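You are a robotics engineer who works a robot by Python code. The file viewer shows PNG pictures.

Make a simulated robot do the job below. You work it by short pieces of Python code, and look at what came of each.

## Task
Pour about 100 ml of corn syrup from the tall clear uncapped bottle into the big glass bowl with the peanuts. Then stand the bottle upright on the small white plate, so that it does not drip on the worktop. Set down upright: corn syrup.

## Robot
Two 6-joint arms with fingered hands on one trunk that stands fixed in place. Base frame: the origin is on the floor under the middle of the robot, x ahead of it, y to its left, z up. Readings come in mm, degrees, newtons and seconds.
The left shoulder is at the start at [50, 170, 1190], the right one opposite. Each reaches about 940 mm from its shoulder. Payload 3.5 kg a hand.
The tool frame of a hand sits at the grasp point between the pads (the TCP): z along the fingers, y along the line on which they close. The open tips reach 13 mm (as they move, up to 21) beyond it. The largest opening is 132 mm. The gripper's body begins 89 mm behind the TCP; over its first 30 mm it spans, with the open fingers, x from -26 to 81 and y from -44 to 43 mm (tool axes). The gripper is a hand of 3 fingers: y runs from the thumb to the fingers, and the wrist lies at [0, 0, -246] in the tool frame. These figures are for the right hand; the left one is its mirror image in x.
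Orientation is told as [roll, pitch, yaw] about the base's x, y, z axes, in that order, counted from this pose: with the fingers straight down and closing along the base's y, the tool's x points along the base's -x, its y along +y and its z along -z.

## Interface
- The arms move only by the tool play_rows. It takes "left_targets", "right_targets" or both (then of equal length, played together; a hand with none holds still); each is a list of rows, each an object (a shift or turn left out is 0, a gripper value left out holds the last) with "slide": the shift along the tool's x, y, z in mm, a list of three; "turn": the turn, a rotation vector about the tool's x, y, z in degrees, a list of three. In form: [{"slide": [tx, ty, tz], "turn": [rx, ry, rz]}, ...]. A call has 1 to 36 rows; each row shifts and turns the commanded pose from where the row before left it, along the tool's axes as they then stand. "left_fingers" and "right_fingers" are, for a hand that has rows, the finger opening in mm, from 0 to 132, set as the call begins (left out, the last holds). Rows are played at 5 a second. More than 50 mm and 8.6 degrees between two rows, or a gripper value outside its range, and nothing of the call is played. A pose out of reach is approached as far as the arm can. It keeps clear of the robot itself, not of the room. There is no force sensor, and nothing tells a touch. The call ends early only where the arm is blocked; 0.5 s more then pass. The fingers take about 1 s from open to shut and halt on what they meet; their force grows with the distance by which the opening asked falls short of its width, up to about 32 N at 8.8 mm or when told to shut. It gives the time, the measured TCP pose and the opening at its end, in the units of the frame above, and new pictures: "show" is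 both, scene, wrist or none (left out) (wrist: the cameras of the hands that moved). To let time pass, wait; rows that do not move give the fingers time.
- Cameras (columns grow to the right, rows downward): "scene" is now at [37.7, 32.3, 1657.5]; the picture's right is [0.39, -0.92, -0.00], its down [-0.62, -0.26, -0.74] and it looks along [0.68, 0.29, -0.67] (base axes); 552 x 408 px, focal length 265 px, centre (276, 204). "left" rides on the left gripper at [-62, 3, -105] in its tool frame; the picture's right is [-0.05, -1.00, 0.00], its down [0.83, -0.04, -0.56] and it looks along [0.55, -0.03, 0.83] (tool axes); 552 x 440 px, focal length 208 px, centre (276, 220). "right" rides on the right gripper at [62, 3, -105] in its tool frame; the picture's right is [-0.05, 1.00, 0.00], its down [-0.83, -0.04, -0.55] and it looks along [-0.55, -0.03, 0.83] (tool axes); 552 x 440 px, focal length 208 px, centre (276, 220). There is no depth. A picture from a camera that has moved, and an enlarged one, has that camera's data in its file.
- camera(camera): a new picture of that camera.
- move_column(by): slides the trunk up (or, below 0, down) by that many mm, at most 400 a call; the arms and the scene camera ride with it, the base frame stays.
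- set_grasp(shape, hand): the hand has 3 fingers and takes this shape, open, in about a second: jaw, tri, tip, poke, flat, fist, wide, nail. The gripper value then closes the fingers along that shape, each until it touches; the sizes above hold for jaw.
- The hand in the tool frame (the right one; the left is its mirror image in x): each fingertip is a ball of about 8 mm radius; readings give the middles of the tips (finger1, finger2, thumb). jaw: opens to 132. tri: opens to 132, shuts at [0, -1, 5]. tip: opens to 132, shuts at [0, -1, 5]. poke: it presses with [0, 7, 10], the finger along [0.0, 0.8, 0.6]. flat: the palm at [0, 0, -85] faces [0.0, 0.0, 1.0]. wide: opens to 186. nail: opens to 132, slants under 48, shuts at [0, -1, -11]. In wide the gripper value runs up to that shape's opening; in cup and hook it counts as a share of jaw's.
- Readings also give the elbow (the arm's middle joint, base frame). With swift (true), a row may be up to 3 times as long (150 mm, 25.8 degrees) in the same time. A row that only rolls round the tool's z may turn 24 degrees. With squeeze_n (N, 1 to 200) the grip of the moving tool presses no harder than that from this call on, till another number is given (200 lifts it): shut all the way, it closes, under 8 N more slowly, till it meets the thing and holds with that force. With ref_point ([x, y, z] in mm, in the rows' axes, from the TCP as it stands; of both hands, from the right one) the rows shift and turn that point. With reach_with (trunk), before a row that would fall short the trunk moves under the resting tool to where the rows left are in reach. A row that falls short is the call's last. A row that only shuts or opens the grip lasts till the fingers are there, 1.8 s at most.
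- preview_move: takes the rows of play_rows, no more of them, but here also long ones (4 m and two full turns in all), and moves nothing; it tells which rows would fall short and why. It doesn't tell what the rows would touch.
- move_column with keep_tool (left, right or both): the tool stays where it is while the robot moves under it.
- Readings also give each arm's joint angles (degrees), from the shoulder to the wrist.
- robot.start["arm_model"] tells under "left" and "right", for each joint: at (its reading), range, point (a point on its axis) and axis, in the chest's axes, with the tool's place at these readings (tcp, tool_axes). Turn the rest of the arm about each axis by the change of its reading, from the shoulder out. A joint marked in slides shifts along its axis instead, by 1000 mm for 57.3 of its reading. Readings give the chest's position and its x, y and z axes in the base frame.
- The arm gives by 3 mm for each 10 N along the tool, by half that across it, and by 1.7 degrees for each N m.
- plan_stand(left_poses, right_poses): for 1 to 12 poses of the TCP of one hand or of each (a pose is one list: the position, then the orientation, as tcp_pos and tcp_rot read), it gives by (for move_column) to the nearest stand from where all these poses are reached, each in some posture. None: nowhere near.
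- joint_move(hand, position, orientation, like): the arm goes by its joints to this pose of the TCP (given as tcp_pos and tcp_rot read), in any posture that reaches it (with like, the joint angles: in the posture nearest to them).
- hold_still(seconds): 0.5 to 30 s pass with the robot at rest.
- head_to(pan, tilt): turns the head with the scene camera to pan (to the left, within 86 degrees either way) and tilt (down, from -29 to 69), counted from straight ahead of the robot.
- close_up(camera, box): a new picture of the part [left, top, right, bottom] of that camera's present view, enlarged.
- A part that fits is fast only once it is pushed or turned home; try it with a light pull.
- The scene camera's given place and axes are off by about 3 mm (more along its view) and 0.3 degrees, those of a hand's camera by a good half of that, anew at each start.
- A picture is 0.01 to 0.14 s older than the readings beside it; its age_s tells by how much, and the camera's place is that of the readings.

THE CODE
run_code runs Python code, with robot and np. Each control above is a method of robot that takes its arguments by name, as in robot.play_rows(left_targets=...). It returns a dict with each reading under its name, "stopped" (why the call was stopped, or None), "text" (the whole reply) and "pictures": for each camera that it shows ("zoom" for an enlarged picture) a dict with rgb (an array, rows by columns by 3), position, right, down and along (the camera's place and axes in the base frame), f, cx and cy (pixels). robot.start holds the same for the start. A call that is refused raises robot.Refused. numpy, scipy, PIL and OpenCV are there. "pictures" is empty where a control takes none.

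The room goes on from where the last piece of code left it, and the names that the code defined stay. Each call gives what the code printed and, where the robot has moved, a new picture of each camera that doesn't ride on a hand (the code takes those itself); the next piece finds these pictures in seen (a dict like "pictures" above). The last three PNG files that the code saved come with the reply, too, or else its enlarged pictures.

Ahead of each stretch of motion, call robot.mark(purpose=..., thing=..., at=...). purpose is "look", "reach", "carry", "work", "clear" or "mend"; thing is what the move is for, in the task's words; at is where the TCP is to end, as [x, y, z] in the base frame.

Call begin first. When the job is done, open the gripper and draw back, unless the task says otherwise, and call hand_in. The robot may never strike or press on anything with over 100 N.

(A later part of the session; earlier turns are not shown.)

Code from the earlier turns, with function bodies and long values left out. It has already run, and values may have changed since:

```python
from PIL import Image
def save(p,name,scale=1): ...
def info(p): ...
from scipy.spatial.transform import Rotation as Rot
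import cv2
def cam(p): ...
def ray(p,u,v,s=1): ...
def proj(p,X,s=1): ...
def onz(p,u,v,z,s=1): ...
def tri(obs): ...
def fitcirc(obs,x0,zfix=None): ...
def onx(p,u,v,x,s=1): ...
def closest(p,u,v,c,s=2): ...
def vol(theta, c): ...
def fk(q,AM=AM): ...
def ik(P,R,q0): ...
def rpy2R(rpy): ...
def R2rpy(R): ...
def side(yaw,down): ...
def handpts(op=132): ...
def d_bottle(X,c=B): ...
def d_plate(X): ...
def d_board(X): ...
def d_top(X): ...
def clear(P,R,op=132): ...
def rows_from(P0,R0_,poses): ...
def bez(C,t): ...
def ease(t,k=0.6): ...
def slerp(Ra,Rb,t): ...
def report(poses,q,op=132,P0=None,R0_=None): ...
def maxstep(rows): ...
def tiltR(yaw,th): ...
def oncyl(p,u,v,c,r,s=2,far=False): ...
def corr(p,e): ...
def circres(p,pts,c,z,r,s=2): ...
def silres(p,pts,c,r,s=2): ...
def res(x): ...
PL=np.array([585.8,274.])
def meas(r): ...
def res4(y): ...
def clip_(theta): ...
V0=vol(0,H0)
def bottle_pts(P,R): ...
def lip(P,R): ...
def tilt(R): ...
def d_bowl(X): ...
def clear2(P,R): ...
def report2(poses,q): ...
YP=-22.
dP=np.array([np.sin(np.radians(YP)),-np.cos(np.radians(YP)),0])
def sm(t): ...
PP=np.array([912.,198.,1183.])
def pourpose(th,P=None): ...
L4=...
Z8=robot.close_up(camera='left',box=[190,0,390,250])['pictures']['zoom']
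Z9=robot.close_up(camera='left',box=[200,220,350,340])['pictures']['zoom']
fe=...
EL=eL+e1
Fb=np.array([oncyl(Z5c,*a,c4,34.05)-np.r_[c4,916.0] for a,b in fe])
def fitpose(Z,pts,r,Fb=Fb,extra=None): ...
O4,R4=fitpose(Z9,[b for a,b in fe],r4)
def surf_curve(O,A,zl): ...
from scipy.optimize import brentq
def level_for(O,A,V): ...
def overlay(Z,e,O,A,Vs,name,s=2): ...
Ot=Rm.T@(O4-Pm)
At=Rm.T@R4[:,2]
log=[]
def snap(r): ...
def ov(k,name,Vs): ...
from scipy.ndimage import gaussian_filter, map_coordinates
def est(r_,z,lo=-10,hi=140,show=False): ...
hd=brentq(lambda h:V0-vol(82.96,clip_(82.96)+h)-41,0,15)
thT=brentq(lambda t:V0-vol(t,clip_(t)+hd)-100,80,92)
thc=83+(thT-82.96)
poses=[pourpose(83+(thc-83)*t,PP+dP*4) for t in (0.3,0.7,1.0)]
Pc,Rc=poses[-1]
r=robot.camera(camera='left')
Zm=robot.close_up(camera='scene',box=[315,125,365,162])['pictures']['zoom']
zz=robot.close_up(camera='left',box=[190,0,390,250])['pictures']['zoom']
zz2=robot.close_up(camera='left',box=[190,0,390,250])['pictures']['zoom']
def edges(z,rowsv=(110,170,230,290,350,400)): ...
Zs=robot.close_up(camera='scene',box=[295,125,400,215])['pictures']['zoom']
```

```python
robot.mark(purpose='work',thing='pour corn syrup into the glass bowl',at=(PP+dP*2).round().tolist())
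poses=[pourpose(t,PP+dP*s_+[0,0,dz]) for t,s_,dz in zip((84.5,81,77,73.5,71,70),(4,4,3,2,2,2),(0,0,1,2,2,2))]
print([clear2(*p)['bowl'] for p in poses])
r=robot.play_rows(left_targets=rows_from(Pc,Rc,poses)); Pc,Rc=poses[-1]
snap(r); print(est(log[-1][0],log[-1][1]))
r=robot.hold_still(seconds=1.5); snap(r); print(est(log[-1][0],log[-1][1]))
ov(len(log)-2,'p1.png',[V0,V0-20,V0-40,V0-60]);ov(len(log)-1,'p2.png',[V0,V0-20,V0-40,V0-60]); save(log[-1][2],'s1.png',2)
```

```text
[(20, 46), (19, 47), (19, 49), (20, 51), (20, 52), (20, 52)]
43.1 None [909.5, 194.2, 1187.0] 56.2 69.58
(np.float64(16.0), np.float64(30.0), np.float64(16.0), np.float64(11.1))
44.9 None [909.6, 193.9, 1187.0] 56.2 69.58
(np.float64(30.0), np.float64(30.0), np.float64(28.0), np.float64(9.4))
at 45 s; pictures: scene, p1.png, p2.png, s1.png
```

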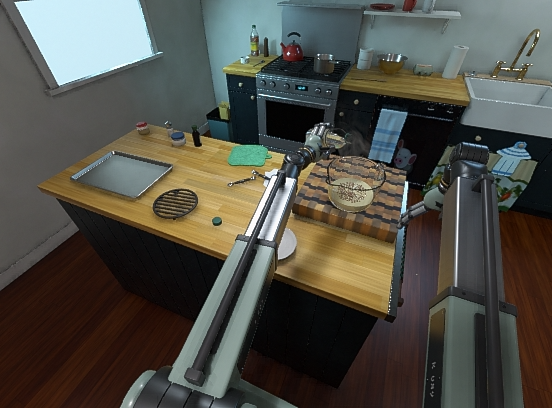

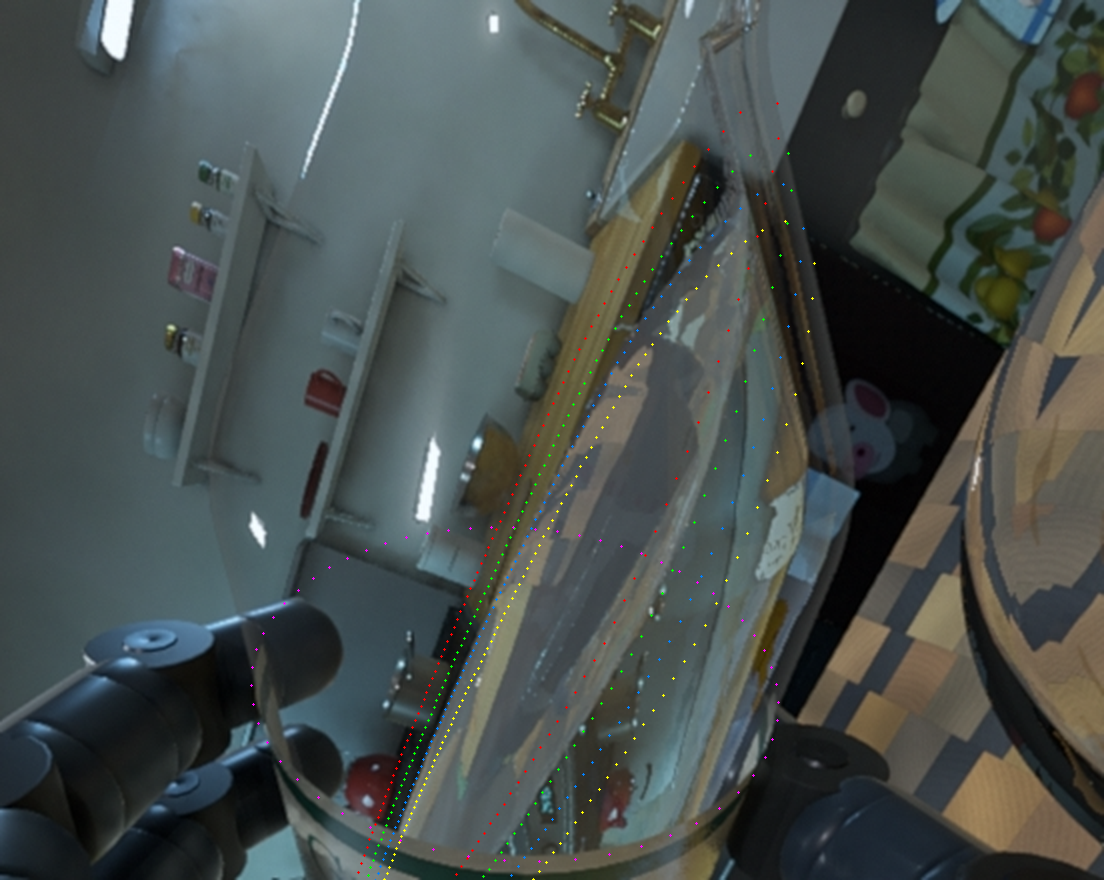

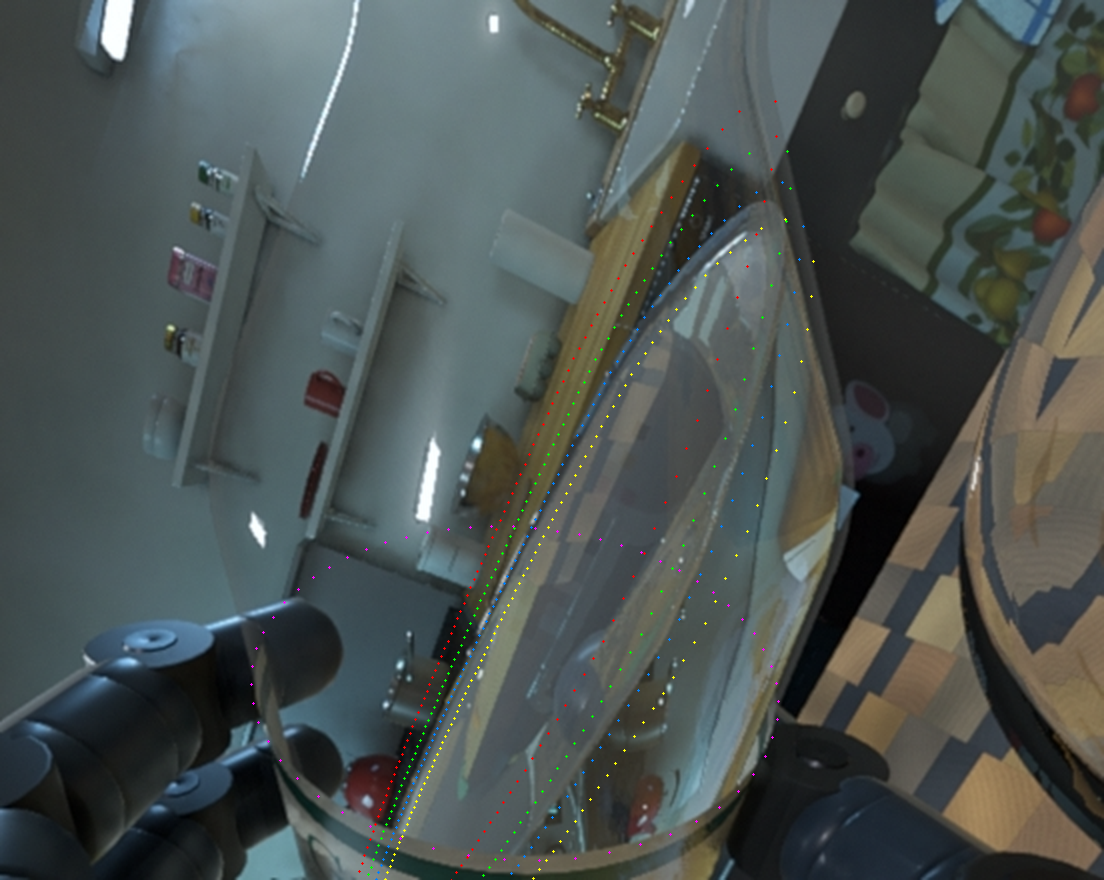

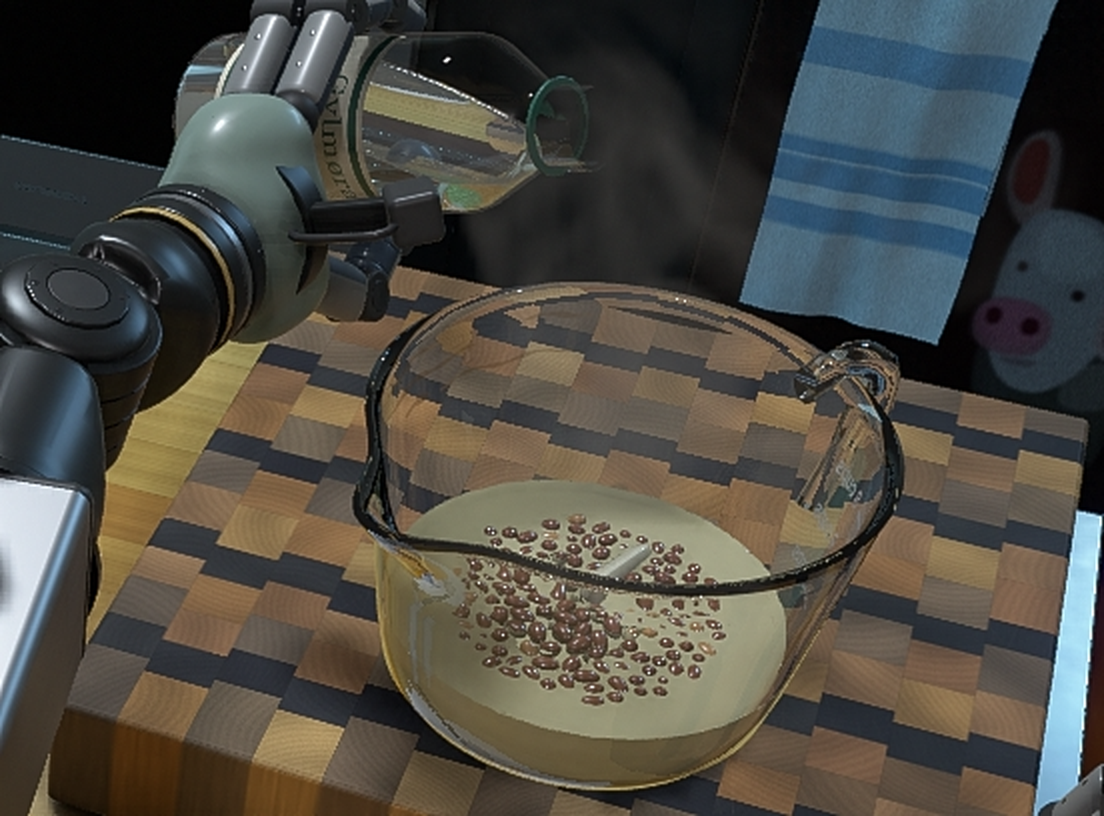

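```python
def track(Zn,Zref=Z9,ref=[b for a,b in fe]):
    def prep(Z):
        g=np.asarray(Z['rgb']).astype(np.float32).mean(2); g=cv2.resize(g,None,fx=2,fy=2,interpolation=cv2.INTER_CUBIC); g=np.log(g+5); return g-cv2.GaussianBlur(g,(0,0),14)
    a,b=prep(Zref),prep(Zn); out=[];sc=[]
    for u,v in ref:
        w=30;S=45; T=a[v-w:v+w+1,u-w:u+w+1]; v0=max(v-w-S,0);u0=max(u-w-S,0); I=b[v0:v+w+S+1,u0:u+w+S+1]
        M=cv2.matchTemplate(I,T,cv2.TM_CCOEFF_NORMED); j,i=np.unravel_index(M.argmax(),M.shape)
        du=dv=0
        if 0<i<M.shape[1]-1: du=0.5*(M[j,i-1]-M[j,i+1])/(M[j,i-1]-2*M[j,i]+M[j,i+1])
        if 0<j<M.shape[0]-1: dv=0.5*(M[j-1,i]-M[j+1,i])/(M[j-1,i]-2*M[j,i]+M[j+1,i])
        out.append((u0+i+w+du,v0+j+w+dv)); sc.append(M.max())
    print('moved',(np.array(out)-ref).round(1).tolist(),np.round(sc,2)); return np.array(out),np.array(sc)
Z11=robot.close_up(camera='left',box=[200,220,350,340])['pictures']['zoom']; save(Z11,'a11.png',2)
Z12=robot.close_up(camera='left',box=[190,0,390,250])['pictures']['zoom']
pts,sc=track(Z11); m=sc>0.6
O5,R5=fitpose(Z11,pts[m],r,Fb=Fb[m]); Pm,Rm=meas(r); Ob=Rm.T@(O5-Pm); Ab=Rm.T@R5[:,2]; print(Ob,Ot,Ab,At,tilt(Rm))
print(est(r,Z12)); overlay(Z12,EL,O5,R5[:,2],[V0-25,V0-35],'o12.png')
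```

```text
moved [[2.2, 2.2], [2.4, 2.2], [2.3, 2.2], [1.7, 2.2], [1.7, 2.3], [1.8, 2.4], [2.3, 2.4], [1.8, 2.4], [2.6, 1.9], [0.8, 2.8], [1.4, 1.9], [1.6, 2.5]] [0.99 0.98 0.98 0.99 0.99 0.99 0.99 0.98 0.97 0.75 0.94 0.99]
shift [ 2.2   4.24 -3.75 -2.89 -0.92 -0.13] +- [0.19 0.15 0.12 0.12 0.11 0.17] rms 1.69
[ 8.06005990e+01 -5.22990382e-02  1.54136383e+01] [79.72080452  0.36059632 13.51613769] [-0.97391306  0.00557964 -0.22685287] [-0.97411643  0.00377426 -0.22601533] 69.48204924625544
(np.float64(29.0), np.float64(29.0), np.float64(29.0), np.float64(9.7))
at 49 s; pictures: a11.png, o12.png
```

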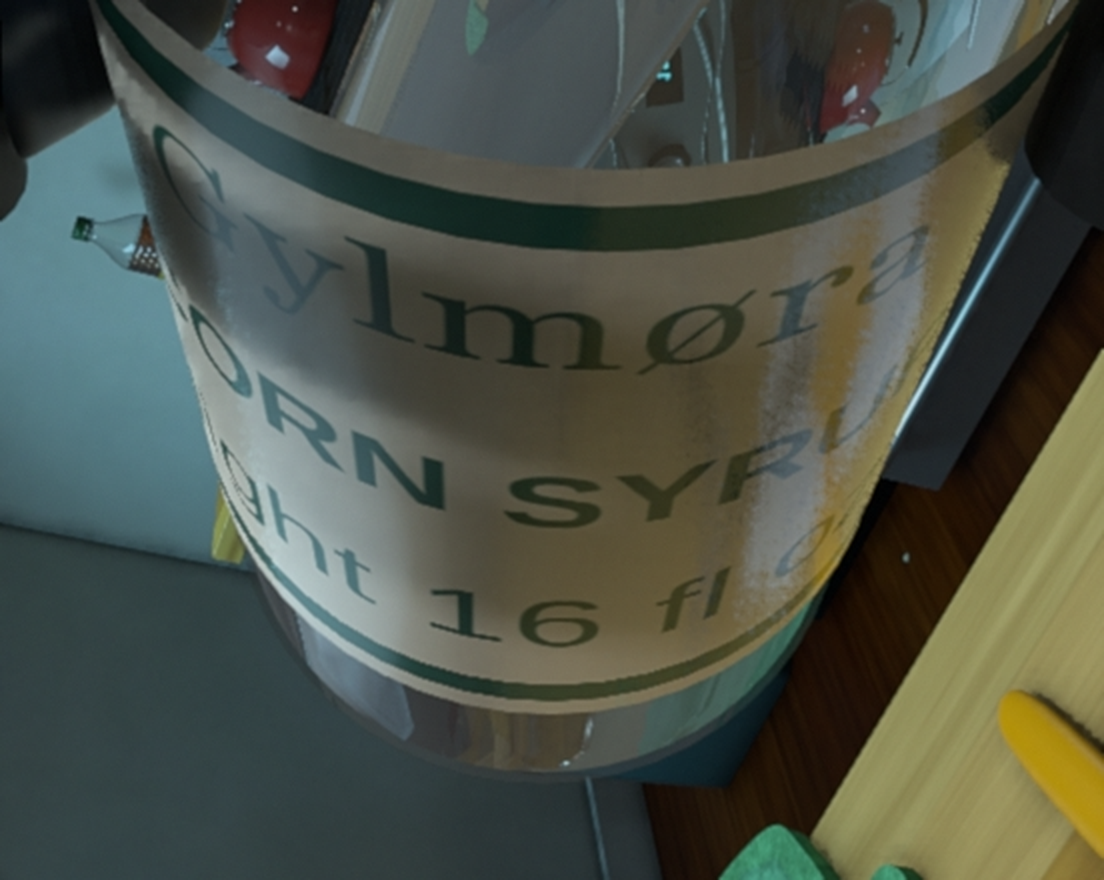

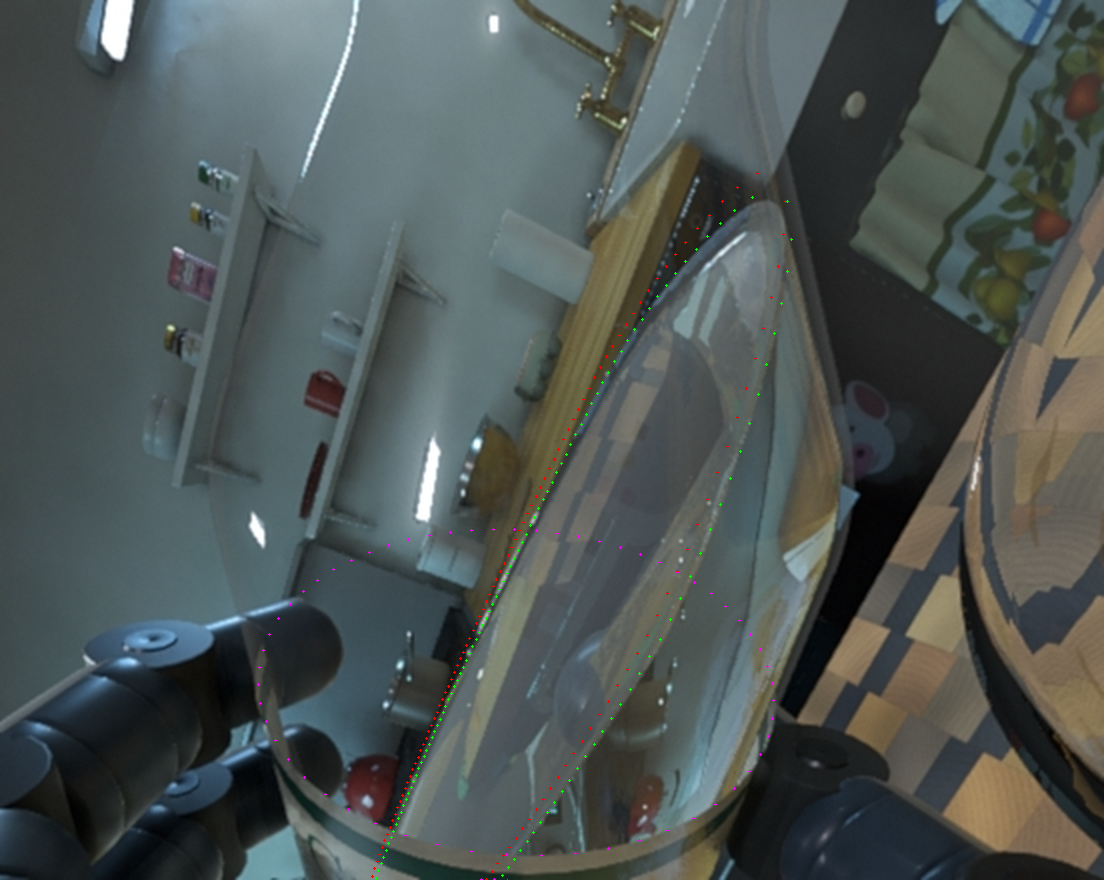

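```python
def camM(z):
    zc=corr(z,EL); return np.array(zc['position']),np.array([zc['right'],zc['down'],zc['along']]).T
o_,M_=camM(Z11); Oc=M_.T@(O5-o_); Ac=M_.T@R5[:,2]
o_,M_=camM(Z9); Oc4=M_.T@(O4-o_); Ac4=M_.T@R4[:,2]; print(Oc,Oc4,Ac,Ac4)
def bpose(z,O=None,A=None):
    o_,M_=camM(z); A=M_@(Ac if A is None else A); return o_+M_@(Oc if O is None else O),A/np.linalg.norm(A)
def est2(z,lo=-10,hi=150,O=None,A=None):
    O,A=bpose(z,O,A); zc=corr(z,EL)
    g=np.asarray(z['rgb']).astype(float); G=np.sqrt(sum(gaussian_filter(g[...,c],(2,0.8),order=(0,1))**2 for c in range(3))); G=np.minimum(G,8)
    Vs=np.arange(lo,hi,1.); th=np.degrees(np.arccos(A[2]))
    cs=np.linspace(clip_(th)-40,clip_(th)+25,66); vv=[vol(th,c) for c in cs]; sc=[]
    for V in Vs:
        U=proj(zc,surf_curve(O,A,O[2]+np.interp(V0-V,vv,cs))); n=len(U)//2; s=[]
        for part in (U[:n],U[n:]):
            m=(part[:,1]>60)&(part[:,1]<410); s.append(map_coordinates(G,[part[m,1],part[m,0]],order=1).mean() if m.sum()>5 else 0)
        sc.append(s)
    sc=np.array(sc); return dict(th=round(float(th),2),both=int(Vs[np.argmax(sc.sum(1))]),far=int(Vs[np.argmax(sc[:,0])]),near=int(Vs[np.argmax(sc[:,1])]),s=round(float(sc.sum(1).max()),1))
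import time; t0=time.time()
print('base',est2(Z8,O=Oc4,A=Ac4),time.time()-t0)
for l in log: print(l[0]['time_s'],est2(l[1]))
print(est2(Z12))
```

```text
[ -2.10098269  52.30025545 171.6302309 ] [ -2.29388453  52.09453895 171.70330205] [ 0.04156366 -0.68600444 -0.72645696] [ 0.04253115 -0.68525237 -0.72717308]
base {'th': 71.69, 'both': -1, 'far': 5, 'near': -1, 's': 13.8} 0.09964966773986816
15.9 {'th': 82.75, 'both': -3, 'far': 4, 'near': -4, 's': 14.3}
18.1 {'th': 82.7, 'both': 20, 'far': 29, 'near': 17, 's': 12.7}
22.7 {'th': 82.7, 'both': 25, 'far': 30, 'near': 24, 's': 12.8}
27.8 {'th': 86.03, 'both': 40, 'far': 95, 'near': 40, 's': 9.3}
29.4 {'th': 86.0, 'both': 39, 'far': 98, 'near': 39, 's': 8.9}
30.8 {'th': 86.0, 'both': 39, 'far': 97, 'near': 39, 's': 9.4}
32.4 {'th': 86.0, 'both': 40, 'far': 94, 'near': 40, 's': 9.3}
43.1 {'th': 69.42, 'both': 17, 'far': 35, 'near': 17, 's': 11.1}
44.9 {'th': 69.49, 'both': 36, 'far': 34, 'near': 37, 's': 14.2}
{'th': 69.48, 'both': 36, 'far': 34, 'near': 37, 's': 14.3}
at 49 s; pictures: none, as the robot has not moved
```

```python
for nm,z in [('Z11',Z11),('Z12',Z12),('log-1',log[-1][1]),('log-2',log[-2][1]),('Z8',Z8),('Z9',Z9),('L4',L4)]: print(nm,np.round(z['position'],2),np.round(z['along'],4),np.round(z['right'],4))
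O,A=bpose(Z12); print(O,O5,A,R5[:,2])
overlay(Z12,EL,O,A,[V0-30,V0-40],'o12.png')
```

```text
Z11 [ 799.4  163.4 1217.2] [ 0.9106  0.3165 -0.2658] [-0.1408 -0.3672 -0.9194]
Z12 [ 799.4  163.4 1217.2] [ 0.9106  0.3165 -0.2658] [-0.1407 -0.3672 -0.9194]
log-1 [ 799.4  163.4 1217.2] [ 0.9106  0.3165 -0.2658] [-0.1407 -0.3672 -0.9194]
log-2 [ 799.4  163.6 1217.3] [ 0.9105  0.3164 -0.2665] [-0.141  -0.3683 -0.9189]
Z8 [ 798.8  164.6 1211.9] [ 0.9132  0.3273 -0.2431] [-0.1286 -0.3344 -0.9336]
Z9 [ 798.8  164.6 1211.9] [ 0.9132  0.3273 -0.2431] [-0.1286 -0.3344 -0.9336]
L4 [ 798.8  164.6 1211.9] [ 0.9132  0.3273 -0.2431] [-0.1286 -0.3344 -0.9336]
[ 939.70945274  264.76248789 1158.58294292] [ 939.70802798  264.75123811 1158.58084711] [-0.4026416  -0.84559043  0.350509  ] [-0.40268421 -0.84557353  0.35050082]
at 49 s; pictures: o12.png
```

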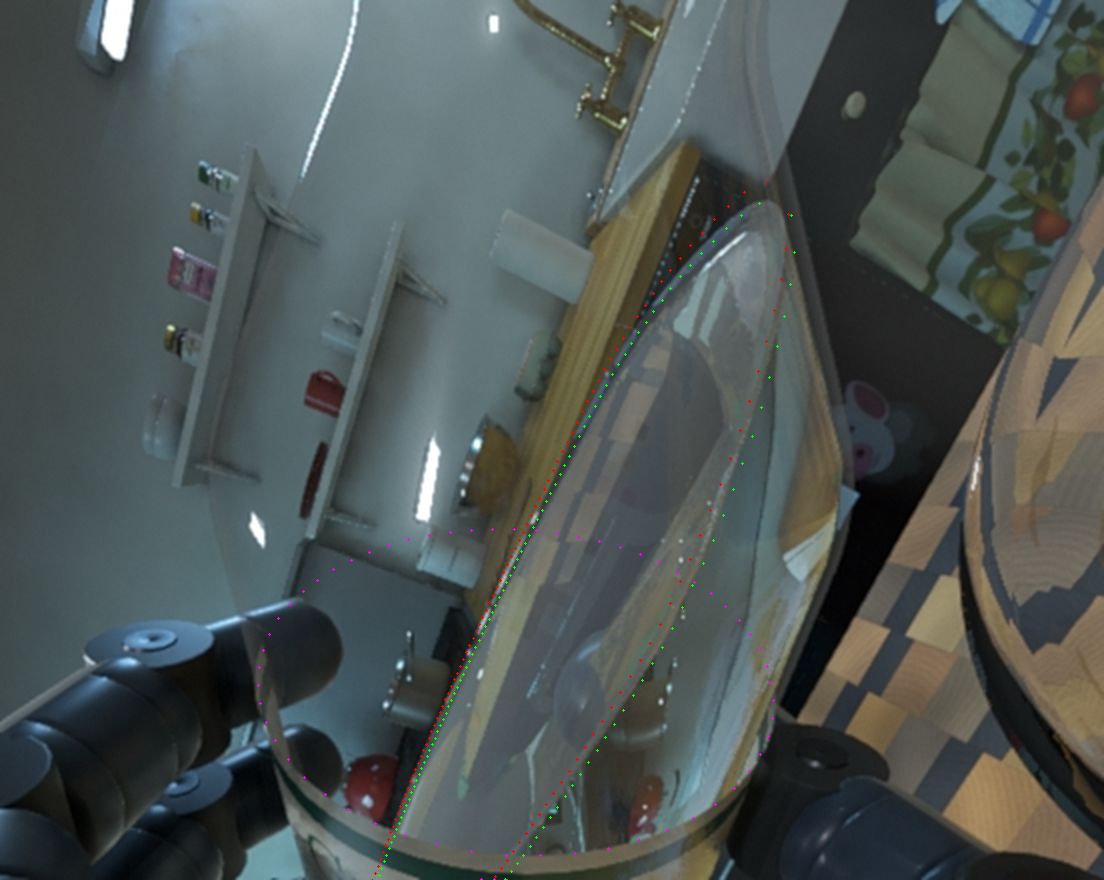

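```python
hd=brentq(lambda h:V0-vol(82.7,clip_(82.7)+h)-37,0,15); thT=brentq(lambda t:V0-vol(t,clip_(t)+hd)-100,80,92); thc=thT+0.3; print(hd,thc)
robot.mark(purpose='work',thing='pour corn syrup into the glass bowl',at=(PP+dP*4).round().tolist())
poses=[pourpose(70+(thc-70)*t,PP+dP*s_+[0,0,dz]) for t,s_,dz in zip((0.12,0.35,0.58,0.78,0.92,1.0),(2,3,4,4,4,4),(2,1,0,0,0,0))]
r=robot.play_rows(left_targets=rows_from(Pc,Rc,poses)); Pc,Rc=poses[-1]
k0=len(log); prev=-99
for k in range(8):
    snap(r); e_=est2(log[-1][1]); print(e_)
    if e_['near']>=90 and e_['both']>=88: break
    if k>=3 and e_['near']<=prev: break
    prev=e_['near']
    r=robot.hold_still(seconds=0.6)
poses=[pourpose(t,PP+dP*s_+[0,0,dz]) for t,s_,dz in zip((84,80,76,73,71,70),(4,4,3,2,2,2),(0,0,1,2,2,2))]
r=robot.play_rows(left_targets=rows_from(Pc,Rc,poses)); Pc,Rc=poses[-1]
r=robot.hold_still(seconds=1.5); snap(r); print(est2(log[-1][1]))
Image.fromarray(np.hstack([np.asarray(l[2]['rgb'])[:,200:400] for l in log[k0:]]).astype(np.uint8)).save('strip2.png')
Image.fromarray(np.hstack([np.asarray(l[1]['rgb'])[:,210:430] for l in log[k0:]]).astype(np.uint8)).save('strip.png')
O,A=bpose(log[-1][1]); overlay(log[-1][1],EL,O,A,[V0-80,V0-100,V0-120],'o12.png')
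```

```text
7.061226875815923 86.53967135118978
51.2 None [911.0, 193.0, 1183.7] 56.2 86.41
{'th': 86.45, 'both': 34, 'far': 41, 'near': 29, 's': 13.3}
52.1 None [910.9, 193.0, 1183.9] 56.2 86.41
{'th': 86.42, 'both': 51, 'far': 57, 'near': 51, 's': 13.4}
53.0 None [910.9, 193.0, 1183.9] 56.2 86.41
{'th': 86.42, 'both': 65, 'far': 69, 'near': 64, 's': 12.5}
53.9 None [910.9, 193.0, 1183.9] 56.2 86.31
{'th': 86.42, 'both': 73, 'far': 83, 'near': 72, 's': 12.1}
54.8 None [910.9, 193.0, 1183.9] 56.2 86.41
{'th': 86.42, 'both': 80, 'far': 84, 'near': 77, 's': 12.6}
55.7 None [910.9, 193.0, 1183.9] 56.2 86.41
{'th': 86.42, 'both': 86, 'far': 90, 'near': 82, 's': 12.2}
56.6 None [910.9, 193.0, 1183.9] 56.2 86.41
{'th': 86.43, 'both': 86, 'far': 90, 'near': 83, 's': 12.4}
57.5 None [910.9, 193.0, 1183.9] 56.2 86.5
{'th': 86.43, 'both': 86, 'far': 90, 'near': 83, 's': 12.5}
61.2 None [910.4, 193.1, 1186.3] 56.2 69.65
{'th': 69.62, 'both': 98, 'far': 97, 'near': 123, 's': 12.5}
at 61 s; pictures: scene, strip2.png, strip.png, o12.png
```

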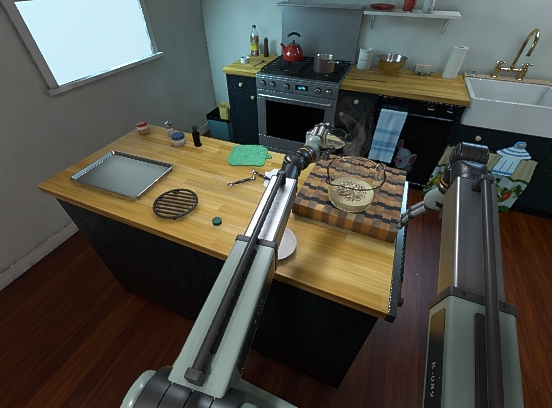

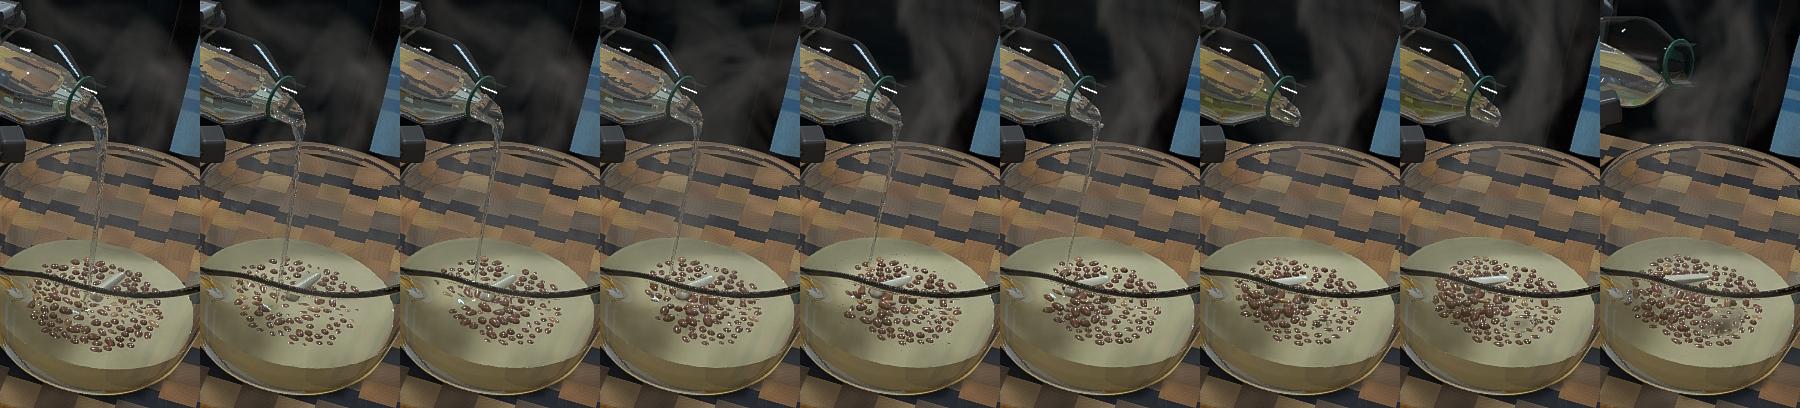

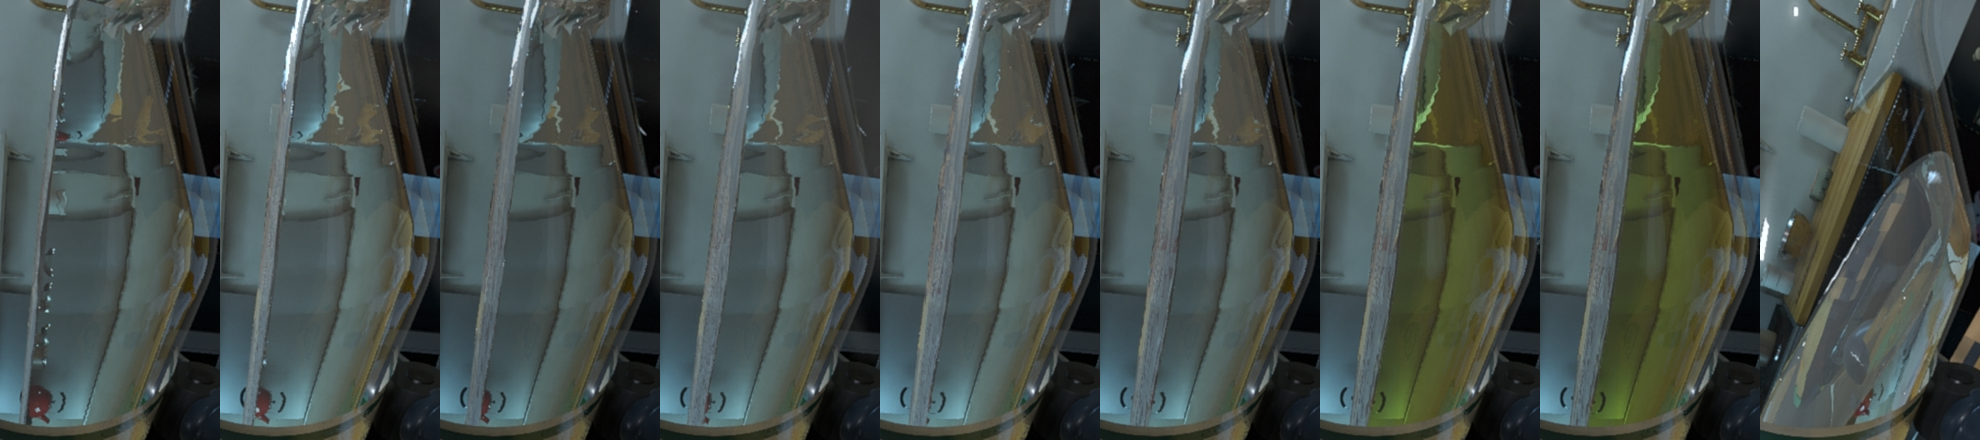

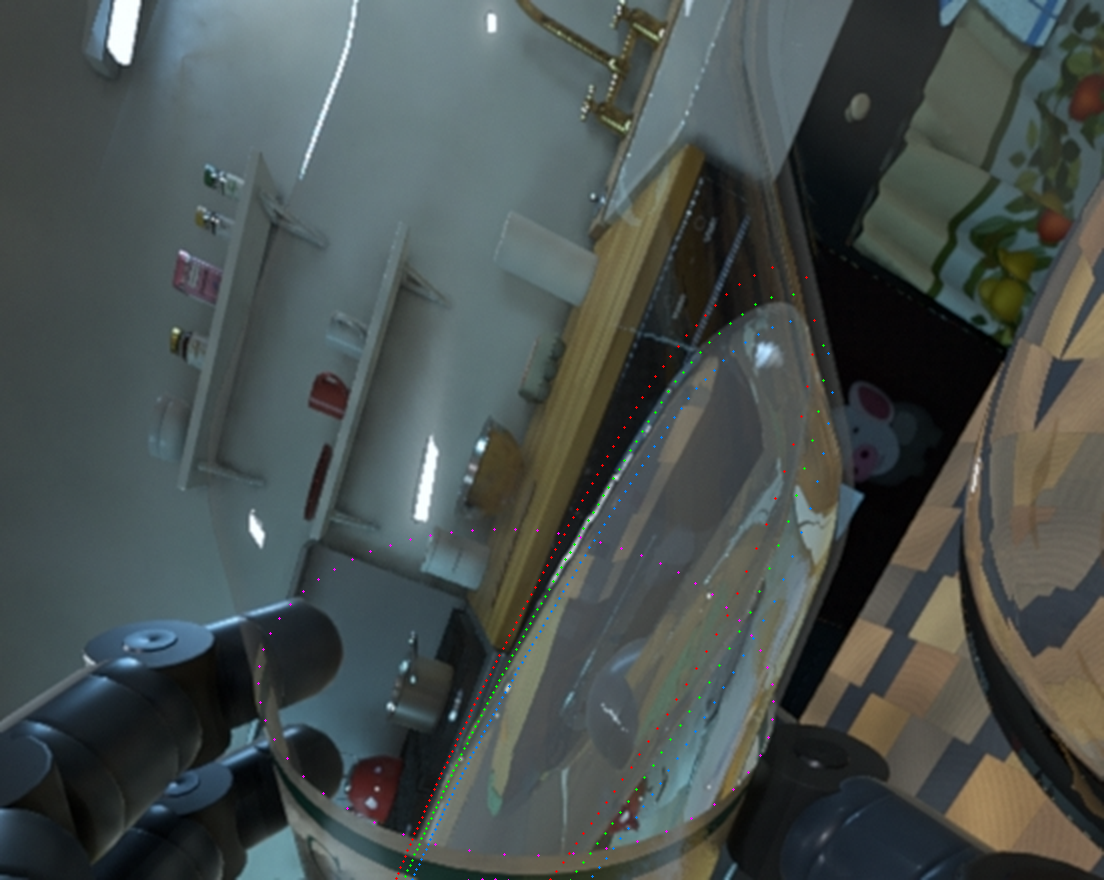

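```python
Zm=robot.close_up(camera='scene',box=[315,120,365,157])['pictures']['zoom']; save(Zm,'zm.png',2)
Z13=robot.close_up(camera='left',box=[200,220,350,340])['pictures']['zoom']
pts,sc=track(Z13); m=sc>0.6
O6,R6=fitpose(Z13,pts[m],r,Fb=Fb[m]); Pm,Rm=meas(r); Ob=Rm.T@(O6-Pm); Ab=Rm.T@R6[:,2]; print(Ob,Ab)
o_,M_=camM(Z13); Oc=M_.T@(O6-o_); Ac=M_.T@R6[:,2]; print(est2(log[-1][1]))
dn=np.degrees(np.arcsin(-Ab[2])); print(dn)
YF=-45.
def upright(yaw):
    R=side(yaw,dn); a=R@Ab; v=np.cross(a,[0,0,1.]); return Rot.from_rotvec(v).as_matrix()@R
Rf=upright(YF); ZF=920.
Pf=np.r_[PL,ZF]-Rf@Ob; Ph=Pf+[0,0,22]
N=24; poses=[]
for i in range(1,N+1):
    t=ease(i/N,0.8)
    th=70*(1-sm(t/0.62)) if 0 else 70*np.clip(1-t/0.66,0,1)**1.35
    u=sm((t-0.15)/0.75); yaw=YP+(YF-YP)*u
    R=tiltR(yaw,th)@slerp(side(yaw,10),upright(yaw),sm(t/0.8))
    poses.append((bez([Pc,Pc+[-35,35,35],[700,290,1260],Ph+[0,0,150],Ph],t),R))
q=report2(poses,np.array(r['left_joint angles']))
rows=rows_from(Pc,Rc,poses); print(maxstep(rows)); print(robot.preview_move(left_targets=rows)['text'])
```

```text
moved [[1.4, 3.9], [1.4, 3.9], [1.5, 3.9], [1.0, 3.9], [1.0, 4.0], [1.1, 4.0], [1.8, 4.1], [1.4, 4.2], [2.3, 4.2], [0.1, 4.9], [0.3, 3.7], [1.1, 4.0]] [0.98 0.98 0.98 0.99 0.99 0.99 0.99 0.99 0.98 0.75 0.95 0.99]
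shift [-0.11  5.15 -2.63 -2.7  -0.78 -0.06] +- [0.19 0.15 0.12 0.12 0.11 0.17] rms 1.72
[80.68410023  0.92770217 12.57520445] [-0.97480165  0.00629827 -0.22298449]
{'th': 69.6, 'both': 98, 'far': 96, 'near': 123, 's': 12.5}
12.88438726449144
0 [ 909.  198. 1187.] 67.9 lip [ 863.  113. 1211.] [  7.  91.  12.  76. -21. -55.] 0.0 {'bowl': (23, 54), 'plate': (204, 313), 'board': (147, 148), 'top': (209, 211)}
1 [ 906.  201. 1190.] 65.1 lip [ 860.  118. 1219.] [  8.  92.  12.  74. -22. -51.] 0.0 {'bowl': (27, 57), 'plate': (209, 309), 'board': (151, 148), 'top': (214, 211)}
2 [ 900.  205. 1193.] 61.3 lip [ 855.  124. 1229.] [  8.  92.  11.  72. -23. -45.] 0.0 {'bowl': (32, 61), 'plate': (215, 304), 'board': (157, 148), 'top': (220, 211)}
3 [ 892.  210. 1198.] 56.8 lip [ 848.  132. 1240.] [  9.  93.  11.  70. -24. -38.] 0.0 {'bowl': (39, 66), 'plate': (223, 297), 'board': (164, 148), 'top': (227, 211)}
4 [ 880.  216. 1203.] 51.6 lip [ 838.  142. 1253.] [ 10.  94.  10.  67. -26. -30.] 0.0 {'bowl': (48, 70), 'plate': (231, 286), 'board': (173, 149), 'top': (236, 211)}
5 [ 865.  223. 1208.] 45.9 lip [ 825.  153. 1266.] [ 11.  95.  10.  65. -28. -23.] 0.0 {'bowl': (59, 74), 'plate': (240, 274), 'board': (182, 150), 'top': (245, 212)}
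6 [ 847.  230. 1212.] 39.9 lip [ 809.  167. 1279.] [ 13.  96.   9.  65. -31. -16.] 0.0 {'bowl': (71, 77), 'plate': (247, 259), 'board': (191, 151), 'top': (254, 214)}
7 [ 825.  238. 1216.] 33.7 lip [ 790.  182. 1290.] [ 15.  96.   8.  65. -36. -10.] 0.0 {'bowl': (82, 80), 'plate': (249, 244), 'board': (199, 152), 'top': (262, 215)}
8 [ 801.  245. 1218.] 27.5 lip [ 768.  198. 1298.] [ 17.  97.   7.  66. -40.  -5.] 0.0 {'bowl': (95, 84), 'plate': (251, 228), 'board': (207, 152), 'top': (269, 215)}
9 [ 776.  252. 1218.] 21.4 lip [ 745.  214. 1304.] [ 19.  98.   7.  67. -46.  -0.] 0.0 {'bowl': (105, 90), 'plate': (252, 213), 'board': (212, 152), 'top': (275, 214)}
10 [ 749.  258. 1215.] 15.6 lip [ 722.  228. 1305.] [ 22.  98.   6.  69. -52.   3.] 0.0 {'bowl': (112, 96), 'plate': (251, 199), 'board': (215, 149), 'top': (276, 212)}
11 [ 723.  263. 1209.] 10.3 lip [ 699.  242. 1303.] [ 25.  98.   5.  71. -58.   6.] 0.0 {'bowl': (122, 97), 'plate': (246, 186), 'board': (214, 145), 'top': (271, 207)}
12 [ 697.  267. 1200.] 5.6 lip [ 677.  253. 1296.] [ 27.  97.   5.  73. -64.   8.] 0.0 {'bowl': (133, 104), 'plate': (238, 175), 'board': (203, 140), 'top': (263, 200)}
13 [ 673.  269. 1188.] 1.8 lip [ 656.  262. 1285.] [ 29.  96.   4.  74. -69.   9.] 0.0 {'bowl': (144, 115), 'plate': (227, 165), 'board': (190, 130), 'top': (251, 189)}
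14 [ 652.  271. 1173.] 0.2 lip [ 638.  287. 1271.] [ 31.  94.   4.  75. -73.   8.] 0.0 {'bowl': (155, 128), 'plate': (210, 151), 'board': (178, 121), 'top': (235, 175)}
15 [ 634.  271. 1155.] 0.1 lip [ 621.  287. 1253.] [ 33.  92.   4.  76. -76.   6.] 0.0 {'bowl': (165, 141), 'plate': (192, 133), 'board': (167, 113), 'top': (217, 158)}
16 [ 620.  271. 1136.] 0.0 lip [ 616.  276. 1234.] [ 34.  90.   3.  77. -78.   3.] 0.0 {'bowl': (171, 151), 'plate': (173, 114), 'board': (155, 107), 'top': (198, 139)}
17 [ 608.  271. 1116.] 0.0 lip [ 605.  276. 1214.] [ 35.  88.   3.  77. -79.  -0.] 0.0 {'bowl': (173, 160), 'plate': (153, 94), 'board': (144, 103), 'top': (177, 118)}
18 [ 600.  270. 1095.] 0.0 lip [ 597.  275. 1193.] [ 35.  85.   3.  78. -79.  -3.] 0.0 {'bowl': (176, 166), 'plate': (132, 73), 'board': (133, 101), 'top': (157, 98)}
19 [ 594.  270. 1076.] 0.0 lip [ 591.  275. 1174.] [ 36.  83.   3.  78. -79.  -6.] 0.0 {'bowl': (180, 170), 'plate': (113, 54), 'board': (124, 101), 'top': (137, 78)}
20 [ 591.  269. 1058.] 0.0 lip [ 588.  274. 1156.] [ 36.  80.   3.  79. -79.  -8.] 0.0 {'bowl': (184, 173), 'plate': (95, 36), 'board': (116, 103), 'top': (120, 60)}
21 [ 590.  269. 1042.] 0.0 lip [ 586.  274. 1141.] [ 36.  79.   3.  79. -79. -10.] 0.0 {'bowl': (188, 175), 'plate': (80, 21), 'board': (110, 104), 'top': (104, 45)}
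22 [ 589.  269. 1031.] 0.0 lip [ 586.  274. 1129.] [ 36.  77.   3.  79. -79. -11.] 0.0 {'bowl': (192, 177), 'plate': (68, 9), 'board': (106, 105), 'top': (93, 34)}
23 [ 589.  269. 1023.] 0.0 lip [ 586.  274. 1121.] [ 36.  76.   3.  79. -78. -12.] 0.0 {'bowl': (194, 179), 'plate': (61, 1), 'board': (104, 105), 'top': (85, 26)}
(np.float64(27.60246719045238), np.float64(6.390371497025819))
every row is in reach
left fingertips at the last pose, as now bent (base frame): [[618.0, 287.0, 1035.0], [616.0, 293.0, 1012.0], [565.0, 239.0, 1023.0]]
at 67 s; pictures: scene, zm.png
```

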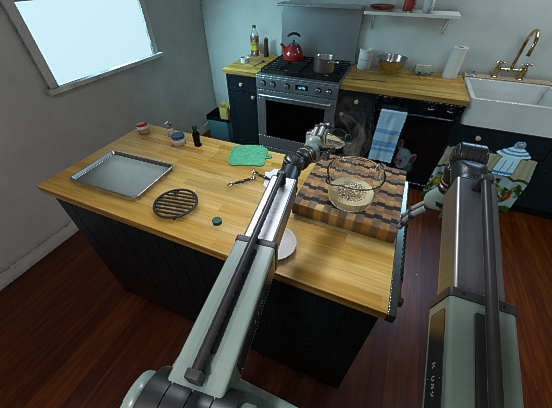

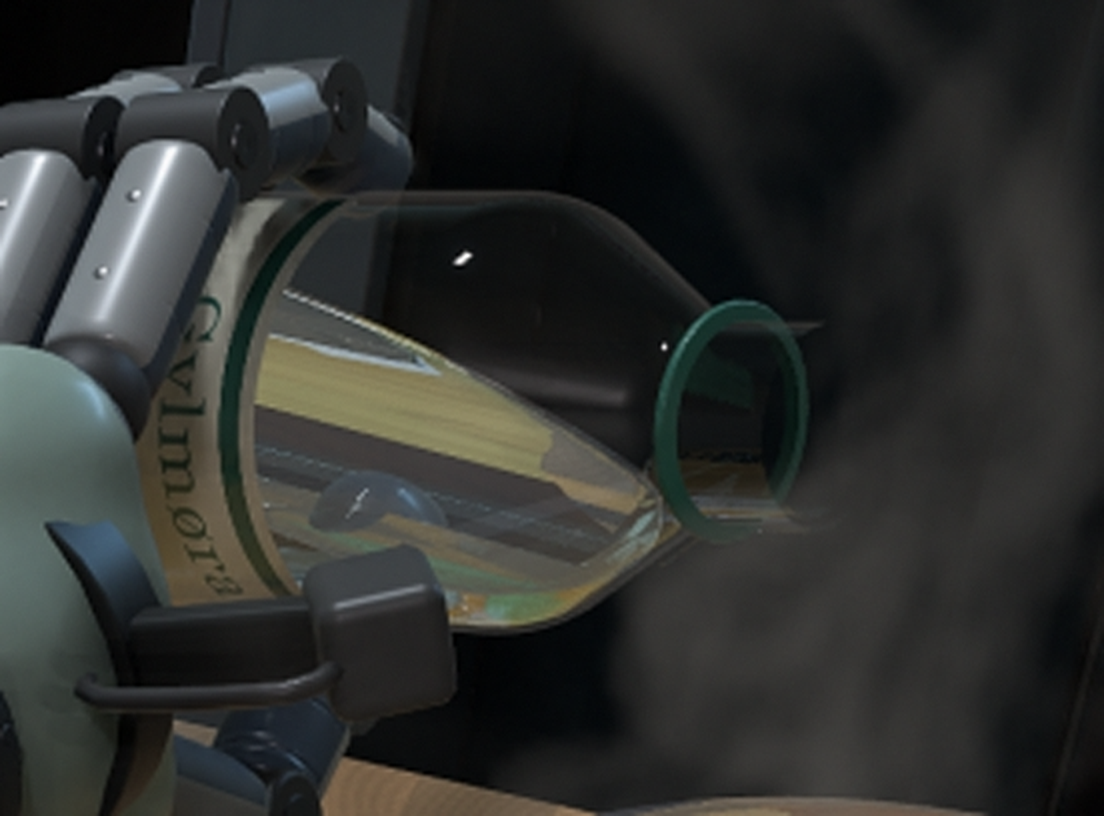

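```python
robot.mark(purpose='carry',thing='corn syrup bottle to the small white plate',at=Pf.round().tolist())
r=robot.play_rows(left_targets=rows,show='wrist'); Pc,Rc=poses[-1]; print(r['left_tcp_pos'],r['left_tcp_rot'],r['left_opening'],r['stopped'],Pc)
L5=r['pictures']['left']; save(L5,'l5.png',2)
Z14=robot.close_up(camera='left',box=[200,220,350,340])['pictures']['zoom']
pts,sc=track(Z14); m=sc>0.6
O7,R7=fitpose(Z14,pts[m],r,Fb=Fb[m]); print(O7,R7[:,2])
Z15=robot.close_up(camera='left',box=[160,190,400,390])['pictures']['zoom']; save(Z15,'a15.png',2)
Z16=robot.close_up(camera='scene',box=[235,195,320,268])['pictures']['zoom']; save(Z16,'a16.png',2)
```

```text
[587.7, 267.3, 1023.8] [3.0, -77.2, -48.2] 56.1 None [ 588.83516377  268.92735473 1023.44922638]
moved [[-9.8, 30.3], [-10.0, 34.9], [-9.1, 30.1], [-6.6, 37.8], [-6.0, 13.8], [-6.0, 17.4], [-9.0, 15.8], [-5.5, 1.3], [-5.1, -6.2], [-9.9, 31.0], [-5.0, 33.4], [-3.9, -1.3]] [0.97 0.95 0.96 0.78 0.99 0.95 0.95 0.96 0.81 0.61 0.73 0.84]
shift [-2.69  3.58 -2.23 -4.74 -1.83 -0.07] +- [0.16 0.16 0.36 0.18 0.17 0.26] rms 2.7
[586.8437504  272.97981495 945.42457843] [-0.03426633  0.02470687  0.9991073 ]
at 73 s; pictures: scene, l5.png, a15.png, a16.png
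```

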